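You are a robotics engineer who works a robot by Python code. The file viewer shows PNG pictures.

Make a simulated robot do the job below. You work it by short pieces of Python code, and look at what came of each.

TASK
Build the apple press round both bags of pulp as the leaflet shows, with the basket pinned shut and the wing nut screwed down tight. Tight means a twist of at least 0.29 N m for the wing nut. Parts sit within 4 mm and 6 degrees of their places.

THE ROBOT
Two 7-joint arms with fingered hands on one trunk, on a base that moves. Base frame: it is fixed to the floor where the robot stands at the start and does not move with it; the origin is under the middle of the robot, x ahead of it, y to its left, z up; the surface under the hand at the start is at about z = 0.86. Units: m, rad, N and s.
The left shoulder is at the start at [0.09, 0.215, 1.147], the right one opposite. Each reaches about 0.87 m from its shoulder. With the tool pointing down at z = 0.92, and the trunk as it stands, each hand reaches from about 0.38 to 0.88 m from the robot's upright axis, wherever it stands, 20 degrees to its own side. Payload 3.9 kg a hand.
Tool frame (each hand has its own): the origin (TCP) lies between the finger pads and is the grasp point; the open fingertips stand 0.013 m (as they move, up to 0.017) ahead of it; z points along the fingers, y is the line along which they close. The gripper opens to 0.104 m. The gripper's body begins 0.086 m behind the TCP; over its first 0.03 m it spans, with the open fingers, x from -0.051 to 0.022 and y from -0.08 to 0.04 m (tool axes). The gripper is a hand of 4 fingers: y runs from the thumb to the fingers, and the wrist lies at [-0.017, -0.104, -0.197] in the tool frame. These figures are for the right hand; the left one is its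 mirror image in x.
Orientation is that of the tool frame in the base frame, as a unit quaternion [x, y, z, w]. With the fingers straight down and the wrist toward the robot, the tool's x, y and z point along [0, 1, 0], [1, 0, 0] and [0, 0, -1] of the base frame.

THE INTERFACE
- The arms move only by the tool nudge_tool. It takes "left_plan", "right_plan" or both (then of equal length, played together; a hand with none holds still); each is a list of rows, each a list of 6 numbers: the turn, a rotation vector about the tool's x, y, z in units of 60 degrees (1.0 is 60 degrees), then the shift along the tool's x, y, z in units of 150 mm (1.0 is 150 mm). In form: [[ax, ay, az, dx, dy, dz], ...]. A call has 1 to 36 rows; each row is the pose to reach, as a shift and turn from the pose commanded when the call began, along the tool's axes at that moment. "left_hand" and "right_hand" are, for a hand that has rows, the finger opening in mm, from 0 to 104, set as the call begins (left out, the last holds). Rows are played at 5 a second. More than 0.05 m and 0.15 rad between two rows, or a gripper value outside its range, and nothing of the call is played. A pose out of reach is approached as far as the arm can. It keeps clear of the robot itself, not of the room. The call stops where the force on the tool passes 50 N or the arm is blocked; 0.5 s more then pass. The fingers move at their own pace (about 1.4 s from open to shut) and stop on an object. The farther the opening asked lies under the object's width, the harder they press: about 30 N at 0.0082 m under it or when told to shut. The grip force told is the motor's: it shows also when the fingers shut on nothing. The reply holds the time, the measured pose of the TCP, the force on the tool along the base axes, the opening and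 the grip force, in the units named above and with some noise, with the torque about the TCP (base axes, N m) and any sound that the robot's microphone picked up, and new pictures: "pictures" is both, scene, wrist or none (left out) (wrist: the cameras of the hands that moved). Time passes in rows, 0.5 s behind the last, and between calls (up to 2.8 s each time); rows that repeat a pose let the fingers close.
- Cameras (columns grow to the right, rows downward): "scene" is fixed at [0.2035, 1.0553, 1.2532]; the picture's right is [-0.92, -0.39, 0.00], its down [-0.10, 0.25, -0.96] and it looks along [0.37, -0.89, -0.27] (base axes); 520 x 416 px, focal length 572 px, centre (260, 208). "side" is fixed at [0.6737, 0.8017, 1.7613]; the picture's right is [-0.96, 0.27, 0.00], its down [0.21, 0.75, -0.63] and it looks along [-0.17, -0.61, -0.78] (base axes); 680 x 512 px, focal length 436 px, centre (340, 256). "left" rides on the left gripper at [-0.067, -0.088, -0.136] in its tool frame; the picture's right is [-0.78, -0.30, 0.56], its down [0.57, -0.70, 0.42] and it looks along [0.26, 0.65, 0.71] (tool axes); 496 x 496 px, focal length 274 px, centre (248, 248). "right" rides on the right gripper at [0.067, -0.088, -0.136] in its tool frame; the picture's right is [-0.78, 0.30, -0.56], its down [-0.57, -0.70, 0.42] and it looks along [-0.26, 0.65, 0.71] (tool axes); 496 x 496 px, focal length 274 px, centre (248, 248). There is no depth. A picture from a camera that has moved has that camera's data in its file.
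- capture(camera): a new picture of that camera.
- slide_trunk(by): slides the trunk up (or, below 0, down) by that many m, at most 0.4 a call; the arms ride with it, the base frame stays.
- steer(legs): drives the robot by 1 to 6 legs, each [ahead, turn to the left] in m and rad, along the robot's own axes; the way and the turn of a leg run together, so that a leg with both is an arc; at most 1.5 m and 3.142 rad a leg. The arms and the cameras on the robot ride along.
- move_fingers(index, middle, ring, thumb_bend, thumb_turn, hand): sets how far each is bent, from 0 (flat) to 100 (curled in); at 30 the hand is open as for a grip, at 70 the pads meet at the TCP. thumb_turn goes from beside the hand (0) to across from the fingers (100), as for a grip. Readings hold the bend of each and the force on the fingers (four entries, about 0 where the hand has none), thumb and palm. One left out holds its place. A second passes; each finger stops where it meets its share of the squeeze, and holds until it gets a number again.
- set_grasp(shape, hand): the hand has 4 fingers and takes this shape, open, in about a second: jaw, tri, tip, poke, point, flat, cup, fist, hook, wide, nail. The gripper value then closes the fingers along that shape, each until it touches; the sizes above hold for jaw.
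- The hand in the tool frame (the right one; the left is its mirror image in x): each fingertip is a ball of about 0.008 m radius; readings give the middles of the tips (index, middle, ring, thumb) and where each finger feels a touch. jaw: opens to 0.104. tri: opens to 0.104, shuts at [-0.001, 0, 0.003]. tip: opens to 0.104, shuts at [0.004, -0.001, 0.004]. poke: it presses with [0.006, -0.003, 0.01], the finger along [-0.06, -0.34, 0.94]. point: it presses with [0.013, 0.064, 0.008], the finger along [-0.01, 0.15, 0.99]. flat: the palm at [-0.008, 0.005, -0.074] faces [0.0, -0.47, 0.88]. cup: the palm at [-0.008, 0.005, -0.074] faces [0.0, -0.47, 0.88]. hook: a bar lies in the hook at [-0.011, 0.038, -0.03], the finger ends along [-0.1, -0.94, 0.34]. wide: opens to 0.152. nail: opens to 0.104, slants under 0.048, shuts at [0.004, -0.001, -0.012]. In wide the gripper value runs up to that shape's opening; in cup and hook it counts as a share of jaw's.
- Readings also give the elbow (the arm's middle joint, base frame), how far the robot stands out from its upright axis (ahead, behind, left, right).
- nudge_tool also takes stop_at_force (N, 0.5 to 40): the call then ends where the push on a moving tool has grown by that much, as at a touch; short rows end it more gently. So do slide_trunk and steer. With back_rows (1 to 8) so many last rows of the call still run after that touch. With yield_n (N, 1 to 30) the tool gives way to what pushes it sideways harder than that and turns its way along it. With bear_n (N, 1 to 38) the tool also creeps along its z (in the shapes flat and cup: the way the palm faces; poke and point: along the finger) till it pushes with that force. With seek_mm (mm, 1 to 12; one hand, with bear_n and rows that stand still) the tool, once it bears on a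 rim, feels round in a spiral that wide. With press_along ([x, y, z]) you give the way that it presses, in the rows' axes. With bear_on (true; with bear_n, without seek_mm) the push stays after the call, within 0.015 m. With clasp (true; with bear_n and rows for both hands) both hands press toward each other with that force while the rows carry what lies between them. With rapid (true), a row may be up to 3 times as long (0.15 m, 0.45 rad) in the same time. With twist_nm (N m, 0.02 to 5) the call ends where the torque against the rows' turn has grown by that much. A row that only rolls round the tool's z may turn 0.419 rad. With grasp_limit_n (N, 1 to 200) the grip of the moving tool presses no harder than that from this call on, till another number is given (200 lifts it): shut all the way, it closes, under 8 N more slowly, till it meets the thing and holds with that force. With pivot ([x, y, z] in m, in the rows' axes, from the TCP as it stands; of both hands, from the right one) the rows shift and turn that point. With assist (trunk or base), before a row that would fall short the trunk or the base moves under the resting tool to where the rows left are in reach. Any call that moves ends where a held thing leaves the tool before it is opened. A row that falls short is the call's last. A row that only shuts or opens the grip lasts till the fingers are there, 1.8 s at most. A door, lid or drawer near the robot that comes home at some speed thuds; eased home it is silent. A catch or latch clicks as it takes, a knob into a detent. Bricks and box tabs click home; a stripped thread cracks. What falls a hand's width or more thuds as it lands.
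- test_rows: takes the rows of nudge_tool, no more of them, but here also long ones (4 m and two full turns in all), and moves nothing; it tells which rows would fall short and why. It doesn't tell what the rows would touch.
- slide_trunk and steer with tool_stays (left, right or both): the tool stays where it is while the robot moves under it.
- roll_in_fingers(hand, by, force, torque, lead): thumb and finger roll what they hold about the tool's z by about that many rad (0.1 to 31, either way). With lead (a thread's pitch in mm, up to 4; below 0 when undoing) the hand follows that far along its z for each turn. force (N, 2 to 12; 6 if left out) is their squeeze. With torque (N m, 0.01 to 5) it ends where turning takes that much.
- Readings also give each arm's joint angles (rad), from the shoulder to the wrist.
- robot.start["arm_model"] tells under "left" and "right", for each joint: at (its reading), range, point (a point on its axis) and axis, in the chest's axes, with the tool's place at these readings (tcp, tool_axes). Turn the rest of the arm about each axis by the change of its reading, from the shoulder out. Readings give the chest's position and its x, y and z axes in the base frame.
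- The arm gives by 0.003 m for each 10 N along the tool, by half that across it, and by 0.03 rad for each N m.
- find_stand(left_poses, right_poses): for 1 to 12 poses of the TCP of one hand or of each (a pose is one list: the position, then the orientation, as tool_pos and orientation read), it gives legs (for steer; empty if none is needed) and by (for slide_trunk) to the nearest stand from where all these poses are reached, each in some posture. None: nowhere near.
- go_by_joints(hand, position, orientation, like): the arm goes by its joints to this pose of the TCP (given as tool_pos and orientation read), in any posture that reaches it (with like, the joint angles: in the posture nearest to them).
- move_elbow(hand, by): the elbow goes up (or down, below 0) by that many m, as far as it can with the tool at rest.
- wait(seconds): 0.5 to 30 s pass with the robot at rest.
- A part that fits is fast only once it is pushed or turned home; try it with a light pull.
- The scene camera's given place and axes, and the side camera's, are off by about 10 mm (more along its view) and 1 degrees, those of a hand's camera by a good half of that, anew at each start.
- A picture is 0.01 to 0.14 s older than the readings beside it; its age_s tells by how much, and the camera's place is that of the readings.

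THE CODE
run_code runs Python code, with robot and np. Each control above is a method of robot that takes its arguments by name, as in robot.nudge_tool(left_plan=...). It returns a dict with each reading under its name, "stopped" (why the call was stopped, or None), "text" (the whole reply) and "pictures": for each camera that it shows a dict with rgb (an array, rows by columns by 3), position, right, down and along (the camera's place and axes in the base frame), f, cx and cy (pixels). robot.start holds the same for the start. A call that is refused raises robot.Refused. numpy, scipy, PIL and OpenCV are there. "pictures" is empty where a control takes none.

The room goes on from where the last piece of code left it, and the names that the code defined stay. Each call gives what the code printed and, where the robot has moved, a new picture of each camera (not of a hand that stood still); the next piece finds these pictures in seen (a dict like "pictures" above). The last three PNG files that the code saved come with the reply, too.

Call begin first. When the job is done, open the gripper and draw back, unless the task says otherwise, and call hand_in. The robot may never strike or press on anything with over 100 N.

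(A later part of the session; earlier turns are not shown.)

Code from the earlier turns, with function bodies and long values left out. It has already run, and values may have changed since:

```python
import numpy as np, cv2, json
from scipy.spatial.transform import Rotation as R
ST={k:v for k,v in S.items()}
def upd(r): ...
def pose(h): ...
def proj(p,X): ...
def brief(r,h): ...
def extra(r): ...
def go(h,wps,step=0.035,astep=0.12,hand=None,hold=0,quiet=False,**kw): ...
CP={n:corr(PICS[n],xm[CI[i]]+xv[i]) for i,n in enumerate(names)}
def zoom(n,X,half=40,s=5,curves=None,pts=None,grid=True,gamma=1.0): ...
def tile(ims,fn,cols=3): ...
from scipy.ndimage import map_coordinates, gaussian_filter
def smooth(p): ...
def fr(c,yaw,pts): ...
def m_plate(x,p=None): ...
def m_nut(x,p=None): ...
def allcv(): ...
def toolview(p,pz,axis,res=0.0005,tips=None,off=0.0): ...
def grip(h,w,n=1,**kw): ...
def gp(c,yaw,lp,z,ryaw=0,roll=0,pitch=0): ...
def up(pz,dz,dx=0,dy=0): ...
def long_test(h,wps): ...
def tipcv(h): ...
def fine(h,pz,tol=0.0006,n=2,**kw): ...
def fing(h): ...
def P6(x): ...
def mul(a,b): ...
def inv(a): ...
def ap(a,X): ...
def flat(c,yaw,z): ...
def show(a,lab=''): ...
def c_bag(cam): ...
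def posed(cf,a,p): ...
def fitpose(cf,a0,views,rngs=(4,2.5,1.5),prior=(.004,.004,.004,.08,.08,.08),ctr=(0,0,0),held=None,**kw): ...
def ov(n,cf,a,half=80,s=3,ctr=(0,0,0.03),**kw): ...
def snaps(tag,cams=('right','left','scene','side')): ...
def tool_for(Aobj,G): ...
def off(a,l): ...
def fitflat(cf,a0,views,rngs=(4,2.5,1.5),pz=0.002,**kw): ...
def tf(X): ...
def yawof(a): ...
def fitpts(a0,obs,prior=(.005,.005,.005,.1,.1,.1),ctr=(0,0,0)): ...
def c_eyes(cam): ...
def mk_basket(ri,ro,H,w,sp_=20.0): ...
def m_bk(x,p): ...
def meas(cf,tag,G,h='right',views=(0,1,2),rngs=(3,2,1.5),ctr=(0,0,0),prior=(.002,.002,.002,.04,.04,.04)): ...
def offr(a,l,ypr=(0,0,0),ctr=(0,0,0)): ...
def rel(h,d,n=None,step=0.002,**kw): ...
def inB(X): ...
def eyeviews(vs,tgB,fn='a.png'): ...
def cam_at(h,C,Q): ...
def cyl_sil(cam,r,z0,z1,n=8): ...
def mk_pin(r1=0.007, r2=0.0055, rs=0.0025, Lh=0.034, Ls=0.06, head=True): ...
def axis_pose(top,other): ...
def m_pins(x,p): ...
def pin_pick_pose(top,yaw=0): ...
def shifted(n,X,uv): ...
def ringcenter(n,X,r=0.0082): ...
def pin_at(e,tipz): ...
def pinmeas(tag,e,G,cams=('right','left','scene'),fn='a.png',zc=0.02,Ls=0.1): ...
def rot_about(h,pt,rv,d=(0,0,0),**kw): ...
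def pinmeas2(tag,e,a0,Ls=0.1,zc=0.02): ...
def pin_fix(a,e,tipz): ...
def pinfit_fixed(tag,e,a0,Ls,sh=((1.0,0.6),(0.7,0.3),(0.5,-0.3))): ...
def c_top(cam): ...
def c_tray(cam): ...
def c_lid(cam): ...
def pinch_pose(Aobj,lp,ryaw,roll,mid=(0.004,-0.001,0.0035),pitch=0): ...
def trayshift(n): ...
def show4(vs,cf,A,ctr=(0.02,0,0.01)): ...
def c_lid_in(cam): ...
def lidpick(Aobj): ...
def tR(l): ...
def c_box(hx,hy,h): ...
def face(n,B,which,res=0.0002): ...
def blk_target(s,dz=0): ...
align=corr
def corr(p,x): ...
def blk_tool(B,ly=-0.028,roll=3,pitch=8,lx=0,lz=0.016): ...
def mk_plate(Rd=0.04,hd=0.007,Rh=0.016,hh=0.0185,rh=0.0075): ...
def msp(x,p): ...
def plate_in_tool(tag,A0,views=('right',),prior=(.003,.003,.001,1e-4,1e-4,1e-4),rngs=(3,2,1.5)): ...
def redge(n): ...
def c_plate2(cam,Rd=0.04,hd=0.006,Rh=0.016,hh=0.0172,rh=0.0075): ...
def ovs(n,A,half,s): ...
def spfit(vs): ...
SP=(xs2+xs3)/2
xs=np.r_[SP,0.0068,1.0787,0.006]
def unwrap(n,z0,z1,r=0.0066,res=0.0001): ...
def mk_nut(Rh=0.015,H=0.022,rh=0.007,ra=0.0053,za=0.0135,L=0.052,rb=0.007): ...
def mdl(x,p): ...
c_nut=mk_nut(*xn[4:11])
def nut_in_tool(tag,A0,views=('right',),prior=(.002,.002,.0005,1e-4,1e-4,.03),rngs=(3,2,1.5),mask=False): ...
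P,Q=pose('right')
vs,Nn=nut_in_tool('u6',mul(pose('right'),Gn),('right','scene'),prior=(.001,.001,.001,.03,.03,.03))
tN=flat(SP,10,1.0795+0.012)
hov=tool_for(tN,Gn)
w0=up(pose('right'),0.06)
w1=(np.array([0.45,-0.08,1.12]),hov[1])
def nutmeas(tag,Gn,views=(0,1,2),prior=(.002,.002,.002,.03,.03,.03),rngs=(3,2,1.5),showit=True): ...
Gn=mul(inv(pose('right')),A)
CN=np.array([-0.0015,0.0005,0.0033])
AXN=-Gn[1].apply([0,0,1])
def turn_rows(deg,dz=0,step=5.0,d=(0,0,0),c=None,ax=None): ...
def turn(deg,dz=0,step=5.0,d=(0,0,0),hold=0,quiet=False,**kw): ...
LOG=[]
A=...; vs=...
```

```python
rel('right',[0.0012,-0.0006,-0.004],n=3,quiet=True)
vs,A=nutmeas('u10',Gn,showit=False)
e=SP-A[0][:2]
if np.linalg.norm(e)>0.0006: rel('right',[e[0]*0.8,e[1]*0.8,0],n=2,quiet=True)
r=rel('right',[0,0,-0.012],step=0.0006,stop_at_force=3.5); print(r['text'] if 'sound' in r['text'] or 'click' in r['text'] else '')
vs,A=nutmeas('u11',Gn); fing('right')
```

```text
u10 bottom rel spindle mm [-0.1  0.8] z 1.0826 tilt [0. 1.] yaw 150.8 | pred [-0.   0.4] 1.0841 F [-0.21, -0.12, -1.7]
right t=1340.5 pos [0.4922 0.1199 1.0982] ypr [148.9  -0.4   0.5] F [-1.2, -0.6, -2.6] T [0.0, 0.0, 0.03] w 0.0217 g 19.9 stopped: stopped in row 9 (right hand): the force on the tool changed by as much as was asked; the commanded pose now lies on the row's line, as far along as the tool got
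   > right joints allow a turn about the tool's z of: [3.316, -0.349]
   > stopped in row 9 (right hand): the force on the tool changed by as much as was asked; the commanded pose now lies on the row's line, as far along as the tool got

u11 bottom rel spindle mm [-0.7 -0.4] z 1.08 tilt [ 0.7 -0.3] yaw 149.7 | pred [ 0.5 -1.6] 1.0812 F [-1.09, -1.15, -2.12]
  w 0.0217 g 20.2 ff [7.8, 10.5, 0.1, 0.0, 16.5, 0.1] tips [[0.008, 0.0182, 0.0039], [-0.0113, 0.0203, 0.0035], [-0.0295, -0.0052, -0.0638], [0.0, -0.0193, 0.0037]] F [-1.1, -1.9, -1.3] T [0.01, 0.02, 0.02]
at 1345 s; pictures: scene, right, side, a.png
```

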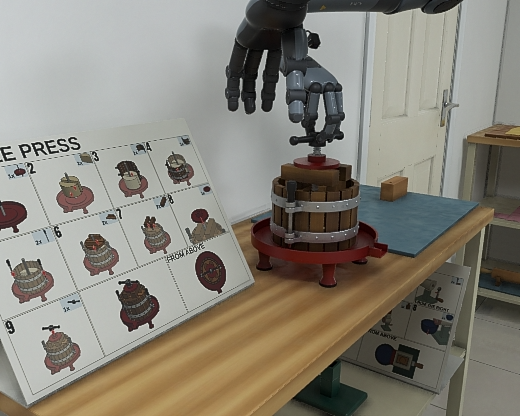

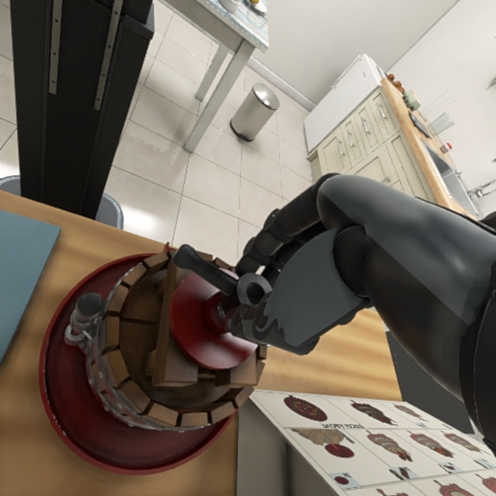

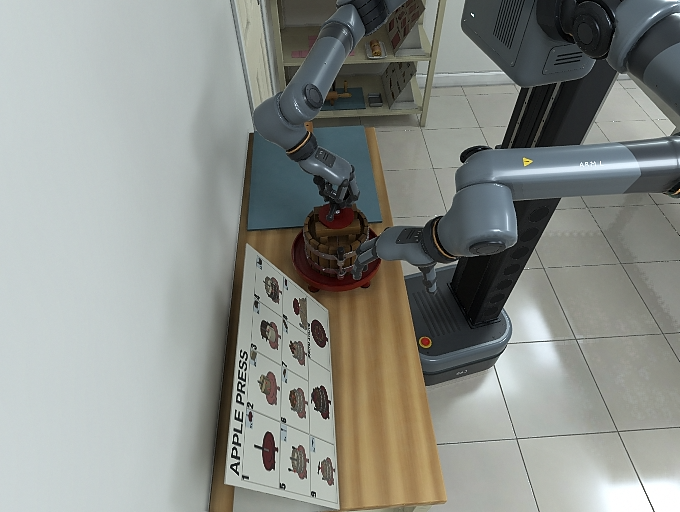

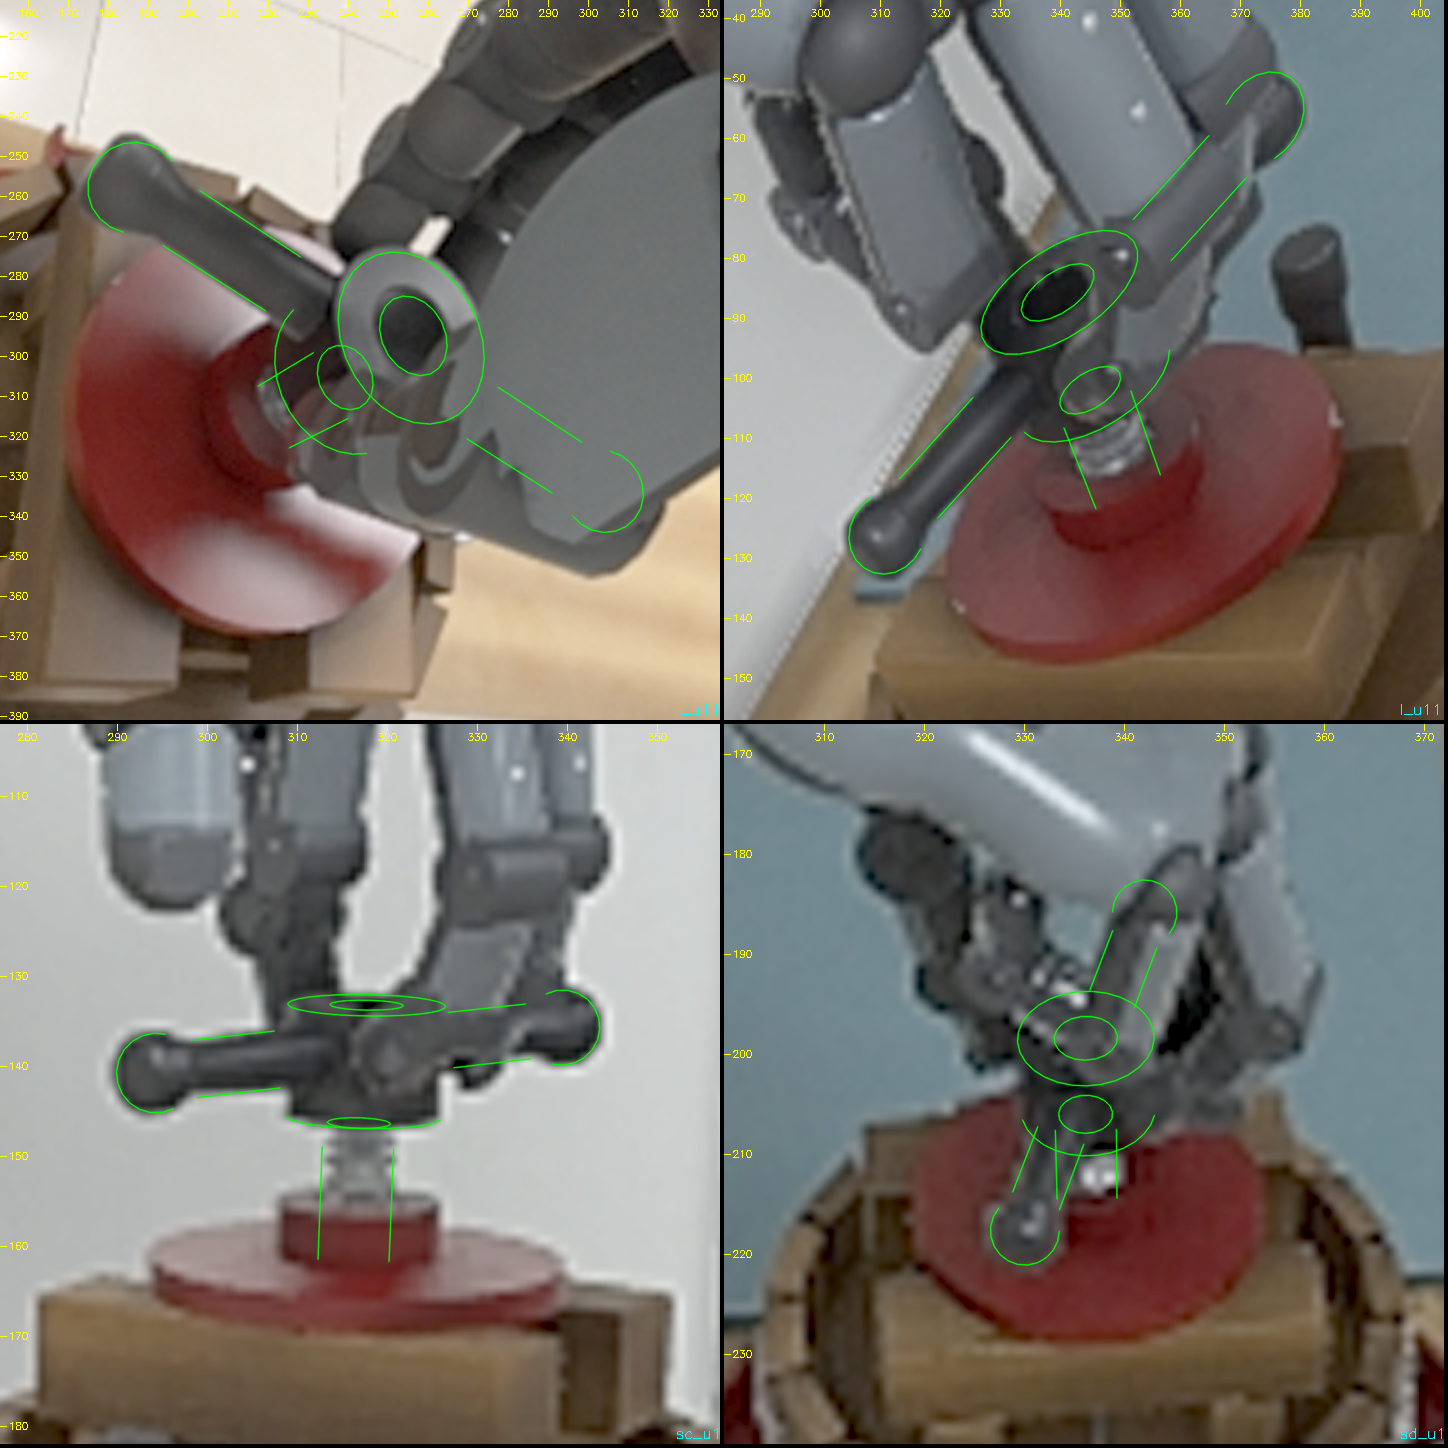

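```python
r=upd(robot.nudge_tool(right_plan=[[0]*6]*6,bear_n=4)); brief(r,'right'); extra(r)
vs,A=nutmeas('u12',Gn,showit=False)
r=turn(90,dz=0.0,step=3,bear_n=3,twist_nm=0.15); print(r['text']); fing('right')
vs,A=nutmeas('u13',Gn)
```

```text
right t=1347.9 pos [0.4921 0.1199 1.0978] ypr [148.9  -0.4   0.4] F [-0.6, -1.6, 1.7] T [0.02, 0.0, 0.01] w 0.0218 g 20.0 stopped: None
   > right joints allow a turn about the tool's z of: [3.316, -0.349]
u12 bottom rel spindle mm [-0.2 -0.6] z 1.0798 tilt [ 0.2 -0.4] yaw 149.7 | pred [ 0.3 -1.5] 1.0808 F [-0.36, -1.37, 2.3]
right t=1359.7 pos [0.4894 0.1232 1.0976] ypr [58.9  0.1 -0.1] F [-2.1, 1.8, 2.4] T [0.06, 0.02, 0.06] w 0.0226 g 20.0 stopped: None
   > right joints allow a turn about the tool's z of: [1.571, -1.92]
time: 1359.7
left_tool_pos: [0.4594, 0.401, 1.1683]
left_orientation: [0.924, 0.381, -0.001, -0.001]
left_ft_force: [-0.3, 0.6, -0.6]
left_ft_torque: [0.0, -0.01, 0.02]
left_width: 0.0946
left_grasp_force: 0.0
left_shape: jaw
left_bend: [31.0, 30.0, 30.0, 35.0, 98.0]
left_finger forces: [0.1, 0.1, 0.0, 0.0, 0.1, 0.1]
left_fingertips: [[-0.012, 0.0592, 0.0034], [0.0112, 0.0589, 0.0037], [0.0346, 0.0605, 0.0009], [0.0005, -0.0598, 0.0008]]
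left_joint angles: [-0.342, 1.461, 0.141, 2.018, 1.759, -0.88, -0.602]
left_elbow: [0.0545, 0.5101, 1.4339]
right_tool_pos: [0.4894, 0.1232, 1.0976]
right_orientation: [0.268, 0.963, -0.001, 0.001]
right_ft_force: [-2.1, 1.8, 2.4]
right_ft_torque: [0.06, 0.02, 0.06]
right_width: 0.0226
right_grasp_force: 20.0
right_shape: tri
right_bend: [63.0, 62.0, 100.0, 61.0, 100.0]
right_finger forces: [9.1, 10.2, 0.1, 0.1, 16.9, 0.0]
right_fingertips: [[0.0074, 0.0179, 0.0028], [-0.0113, 0.0203, 0.0035], [-0.0295, -0.0052, -0.0638], [0.0, -0.0193, 0.0037]]
right_touch: [[0.0053, 0.0131, 0.0031], [-0.0093, 0.0141, 0.0027], -, [-0.001, -0.0127, 0.002]]
right_joint angles: [0.719, 0.391, -1.108, 1.768, 0.616, -1.052, 0.328]
right_elbow: [0.286, -0.2829, 1.2691]
right joints allow a turn about the tool's z of: [1.571, -1.92]
trunk travel left (down, up): [-0.918, 0.022]
robot x, y, heading: [-0.002, -0.003, -0.001]
stands out: [0.548, 0.235, 0.578, 0.345]
chest position: [-0.0003, 0.0005, 1.4658]
chest axes: [[1.0, 0.0001, 0.0003], [-0.0001, 1.0, -0.0008], [-0.0003, 0.0008, 1.0]]
  w 0.0226 g 20.0 ff [9.1, 10.2, 0.1, 0.1, 16.9, 0.0] tips [[0.0074, 0.0179, 0.0028], [-0.0113, 0.0203, 0.0035], [-0.0295, -0.0052, -0.0638], [0.0, -0.0193, 0.0037]] F [-2.1, 1.8, 2.4] T [0.06, 0.02, 0.06]
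u13 bottom rel spindle mm [ 0.1 -0.5] z 1.0792 tilt [0.3 0.4] yaw 62.8 | pred [-0.7 -1.4] 1.0807 F [-1.31, 2.07, 2.28]
at 1364 s; pictures: scene, right, side, a.png
```

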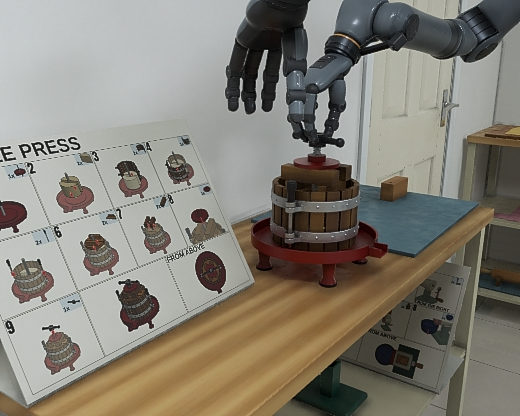

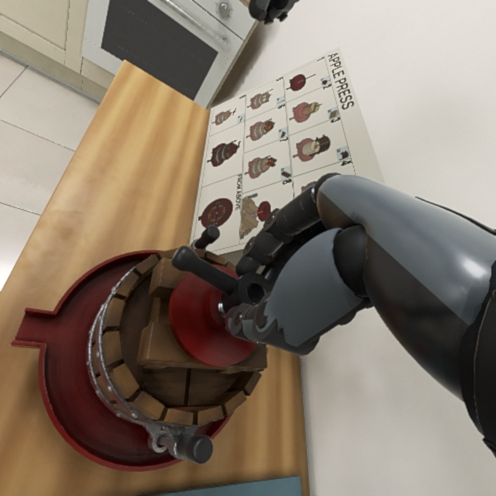

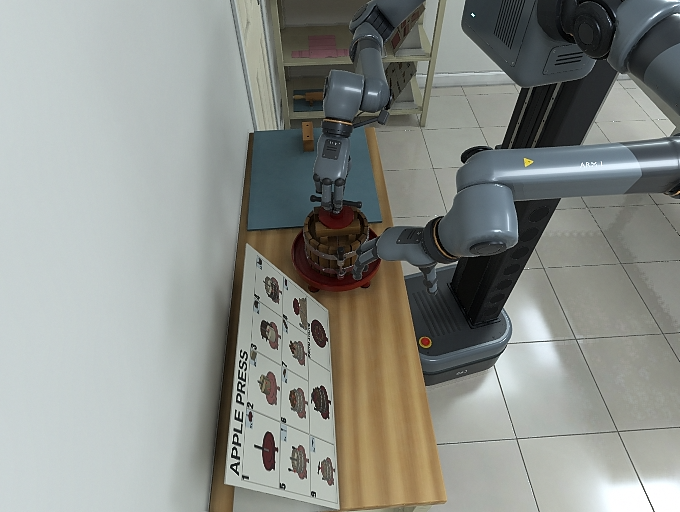

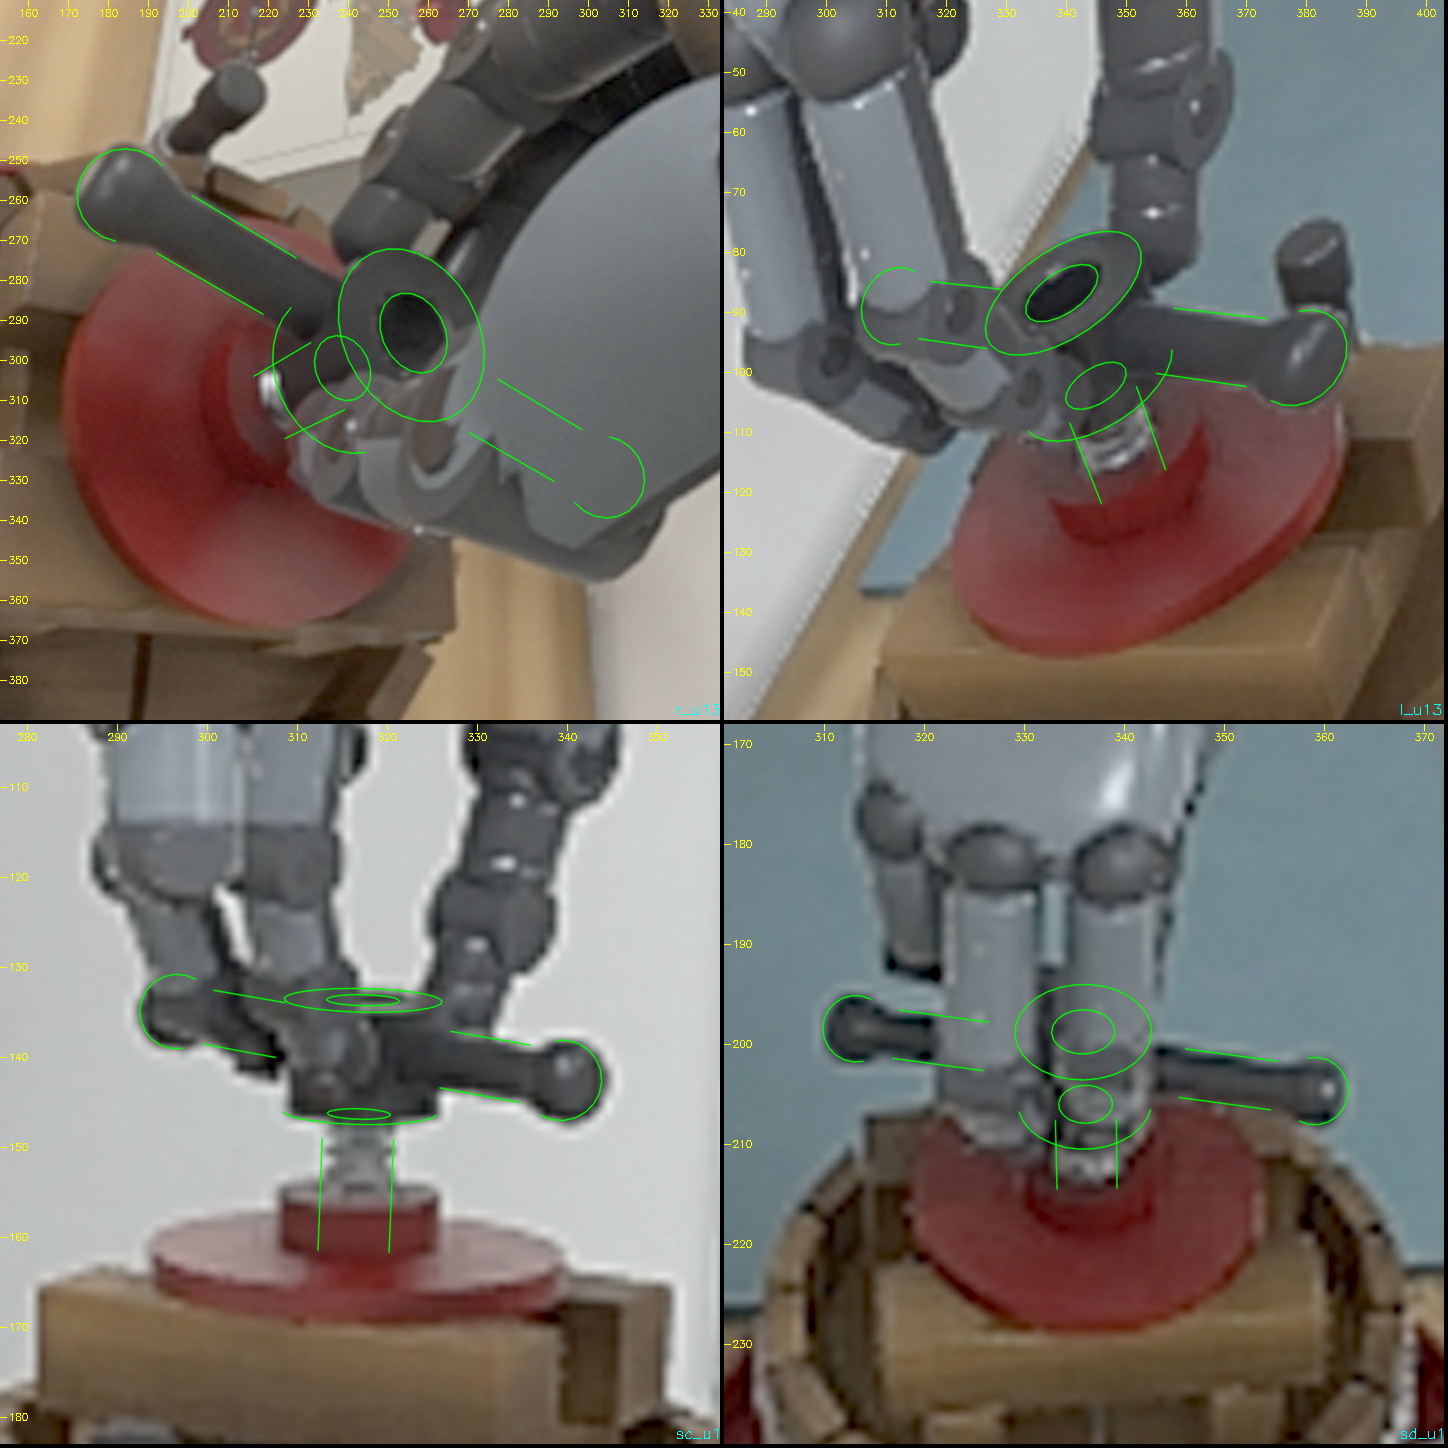

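```python
r=turn(90,dz=0.0005,step=3,bear_n=3,twist_nm=0.15); fing('right')
vs,A=nutmeas('u14',Gn,showit=False)
r=rel('right',[0,0,0.003],step=0.0004,stop_at_force=7); fing('right')
vs,A=nutmeas('u15',Gn)
```

```text
right t=1372.3 pos [0.4914 0.1245 1.0954] ypr [-31.1  -0.3  -0.3] F [1.0, 3.0, -0.2] T [-0.03, -0.04, 0.08] w 0.0232 g 20.0 stopped: None
   > right joints allow a turn about the tool's z of: [0.0, -3.491]
  w 0.0232 g 20.0 ff [9.7, 8.5, 0.0, 0.0, 16.6, 0.0] tips [[0.0075, 0.018, 0.0032], [-0.0113, 0.0203, 0.0035], [-0.0295, -0.0052, -0.0638], [0.0002, -0.0188, 0.002]] F [1.0, 3.0, -0.2] T [-0.03, -0.04, 0.08]
u14 bottom rel spindle mm [-0.  -0.8] z 1.0782 tilt [0.7 1. ] yaw -28.9 | pred [-1.5 -1.7] 1.0784 F [1.37, 2.79, 0.76]
right t=1379.6 pos [0.4913 0.1242 1.0957] ypr [-31.1  -0.4  -0.5] F [1.1, 3.9, -2.4] T [-0.03, -0.04, 0.04] w 0.0238 g 19.4 stopped: None
   > right joints allow a turn about the tool's z of: [0.349, -3.491]
  w 0.0238 g 19.4 ff [9.3, 8.5, 0.1, 0.0, 16.2, 0.0] tips [[0.0075, 0.018, 0.0032], [-0.0113, 0.0203, 0.0035], [-0.0295, -0.0052, -0.0638], [0.0002, -0.0188, 0.002]] F [1.1, 3.9, -2.4] T [-0.03, -0.04, 0.04]
u15 bottom rel spindle mm [ 0.1 -0.6] z 1.0784 tilt [0.7 0.9] yaw -28.9 | pred [-0.3 -2.1] 1.0787 F [1.17, 3.52, -2.12]
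at 1384 s; pictures: scene, right, side, a.png
```

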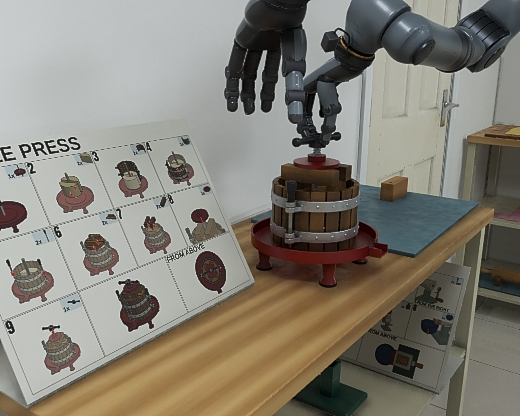

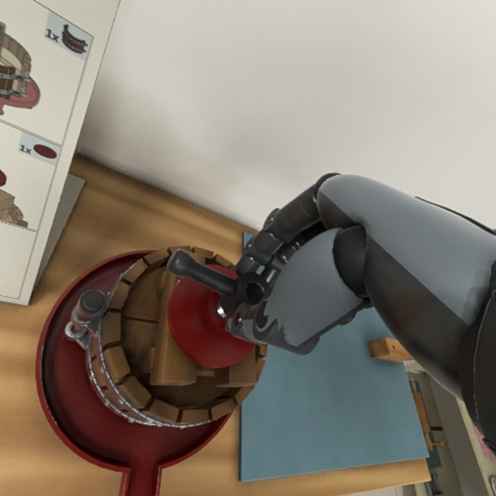

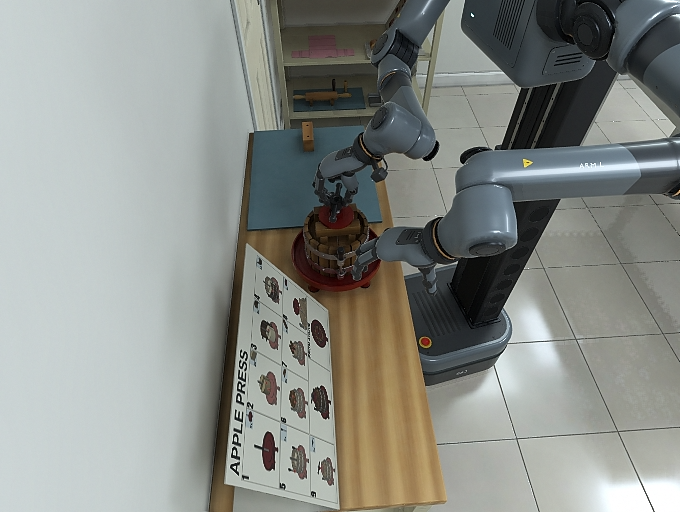

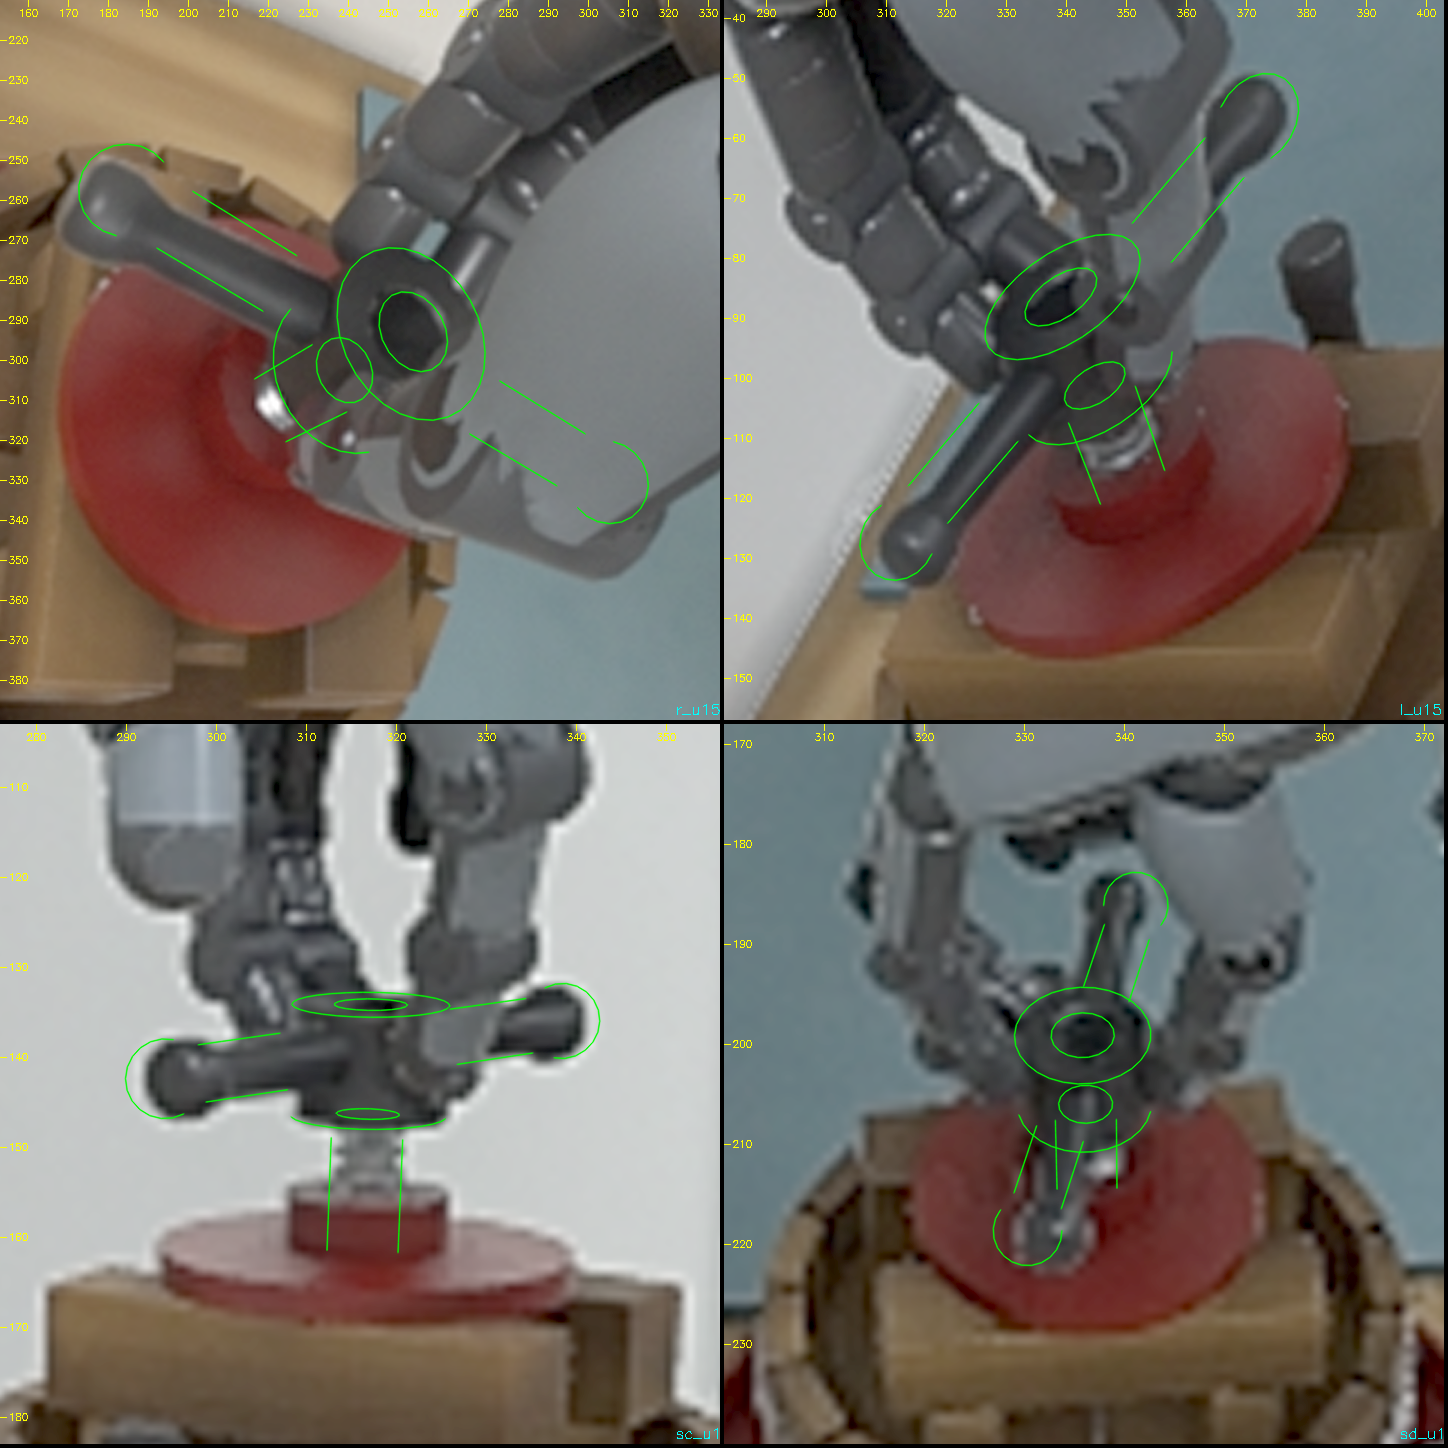

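```python
SPn=SP+np.array([0,-0.0005])
def score(cf,A,views):
    s=0;N=0
    for n in views:
        p=CP[n]; im=smooth(p)
        for cv in posed(cf,A,p)[3:]:
            if cv is None: continue
            uv=proj(p,cv); t=np.gradient(uv,axis=0); t/=np.linalg.norm(t,axis=1)[:,None]+1e-9; nr=np.c_[-t[:,1],t[:,0]]
            a=uv+nr*0.9-.5;b=uv-nr*0.9-.5
            g=np.sqrt(sum((map_coordinates(im[...,c],[a[:,1],a[:,0]],order=1,mode='nearest')-map_coordinates(im[...,c],[b[:,1],b[:,0]],order=1,mode='nearest'))**2 for c in range(3)))
            s+=np.minimum(g,30).sum();N+=len(g)
    return s/N
def nutfit(tag,yaw0,z0,span=24,showit=True,vs=None):
    if vs is None: vs=snaps(tag)
    ys=np.arange(yaw0-span,yaw0+span+.1,1.0); y=ys[np.argmax([score(c_nut,flat(SPn,y,z0),vs) for y in ys])]
    A=fitpose(c_nut,flat(SPn,y,z0),vs[:3],rngs=(2.5,1.5),prior=(.001,.001,.002,.005,.005,.05),ctr=(0,0,0.012),mask=False,verbose=False)
    yw=A[1].as_euler('ZYX',degrees=True)[0]; yw=y+(yw-y+180)%360-180
    print(tag,'nut off',np.round((A[0][:2]-SP)*1000,1),'z',round(A[0][2],4),'yaw',round(yw,1),'F',ST['right_mean force'],'T',ST['right_ft_torque'])
    if showit:
        def o(n,half,s): return zoom(n,ap(A,np.array([0,0,0.0])),half,s,curves=[c for c in posed(c_nut,A,CP[n]) if c is not None],gamma=.6)
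        tile([o(vs[0],90,4),o(vs[1],60,6),o(vs[2],40,9),o(vs[3],36,10)],'a.png',2)
    return vs,A,yw
r=rel('right',[0,-0.0008,0.002],step=0.0003,stop_at_force=4); fing('right')
vs,A,NY=nutfit('u16',-22,1.0782)
```

```text
right t=1387.4 pos [0.4927 0.1239 1.096 ] ypr [-31.2  -0.3  -0.4] F [0.7, 5.5, -5.5] T [-0.02, 0.01, 0.04] w 0.0212 g 20.2 stopped: None
   > right joints allow a turn about the tool's z of: [0.349, -3.491]
  w 0.0212 g 20.2 ff [8.2, 7.8, 0.0, 0.1, 16.8, 0.1] tips [[0.0082, 0.018, 0.004], [-0.011, 0.0184, 0.0047], [-0.0295, -0.0052, -0.0638], [0.0002, -0.0188, 0.0032]] F [0.7, 5.5, -5.5] T [-0.02, 0.01, 0.04]
u16 nut off [-0.3  0.7] z 1.0788 yaw -23.8 F [0.76, 5.22, -5.01] T [0.0, -0.03, -0.01]
at 1392 s; pictures: scene, side, a.png
```

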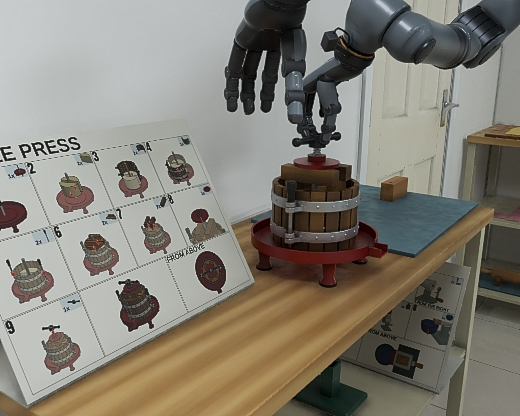

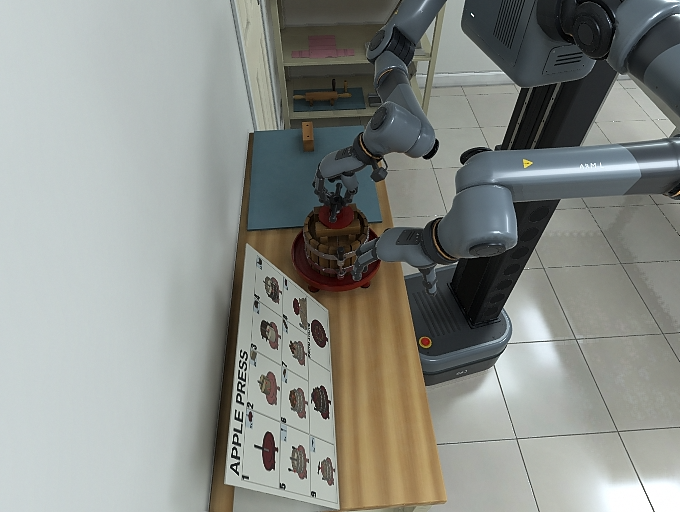

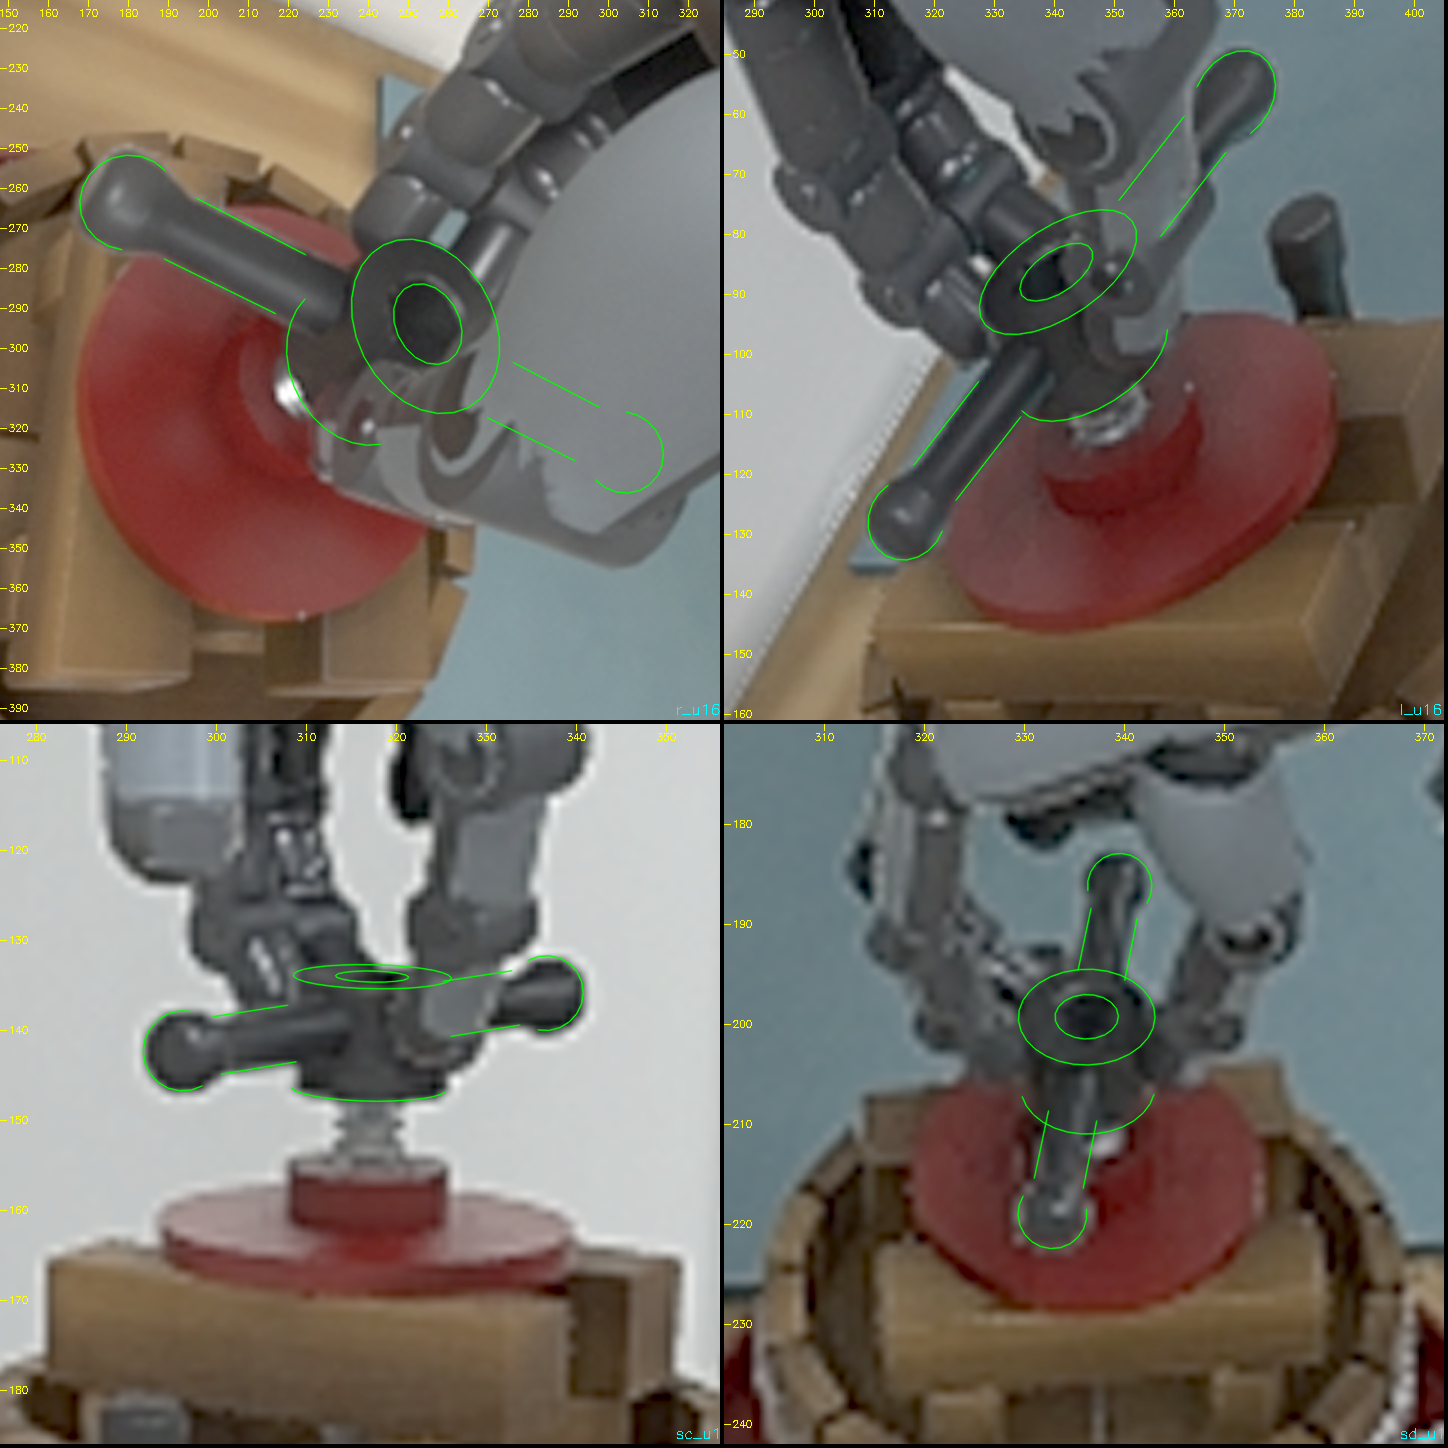

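```python
rel('right',[0.0004,0.0028,-0.002],n=4); 
grip('right',62,n=6); fing('right')
rel('right',[0,0,0.03],step=0.006,stop_at_force=4,quiet=True)
vs,A,NY=nutfit('v0',-23.8,1.0784); NZ=A[0][2]
tp=np.array(ST['right_fingertips']); CD=(tp[1]+tp[3])/2; print(CD, np.linalg.norm(tp[1]-tp[3])/2, np.degrees(np.arctan2(*(tp[1]-tp[3])[:2])))
print(trayshift('l_v0') if False else '')
```

```text
right t=1394.5 pos [0.493  0.1242 1.0959] ypr [-31.4  -0.4  -0.5] F [-1.0, 0.3, -5.6] T [0.05, 0.0, -0.03] w 0.0216 g 20.4 stopped: None
   > right joints allow a turn about the tool's z of: [0.349, -3.491]
  w 0.0622 g 0.2 ff [0.0, 0.0, 0.1, 0.0, 0.0, 0.1] tips [[0.0104, 0.039, 0.0046], [-0.0103, 0.0397, 0.0041], [-0.0298, -0.0071, -0.0537], [-0.0006, -0.0404, 0.0029]] F [-0.1, -1.0, -0.2] T [0.01, 0.01, 0.0]
v0 nut off [ 0.1 -0.2] z 1.0783 yaw -23.3 F [0.13, -0.06, -0.01] T [0.01, 0.04, 0.02]
[-0.0054 -0.0003  0.0035] 0.040347056893904915 -6.904818434120225
at 1404 s; pictures: scene, right, side, a.png
```

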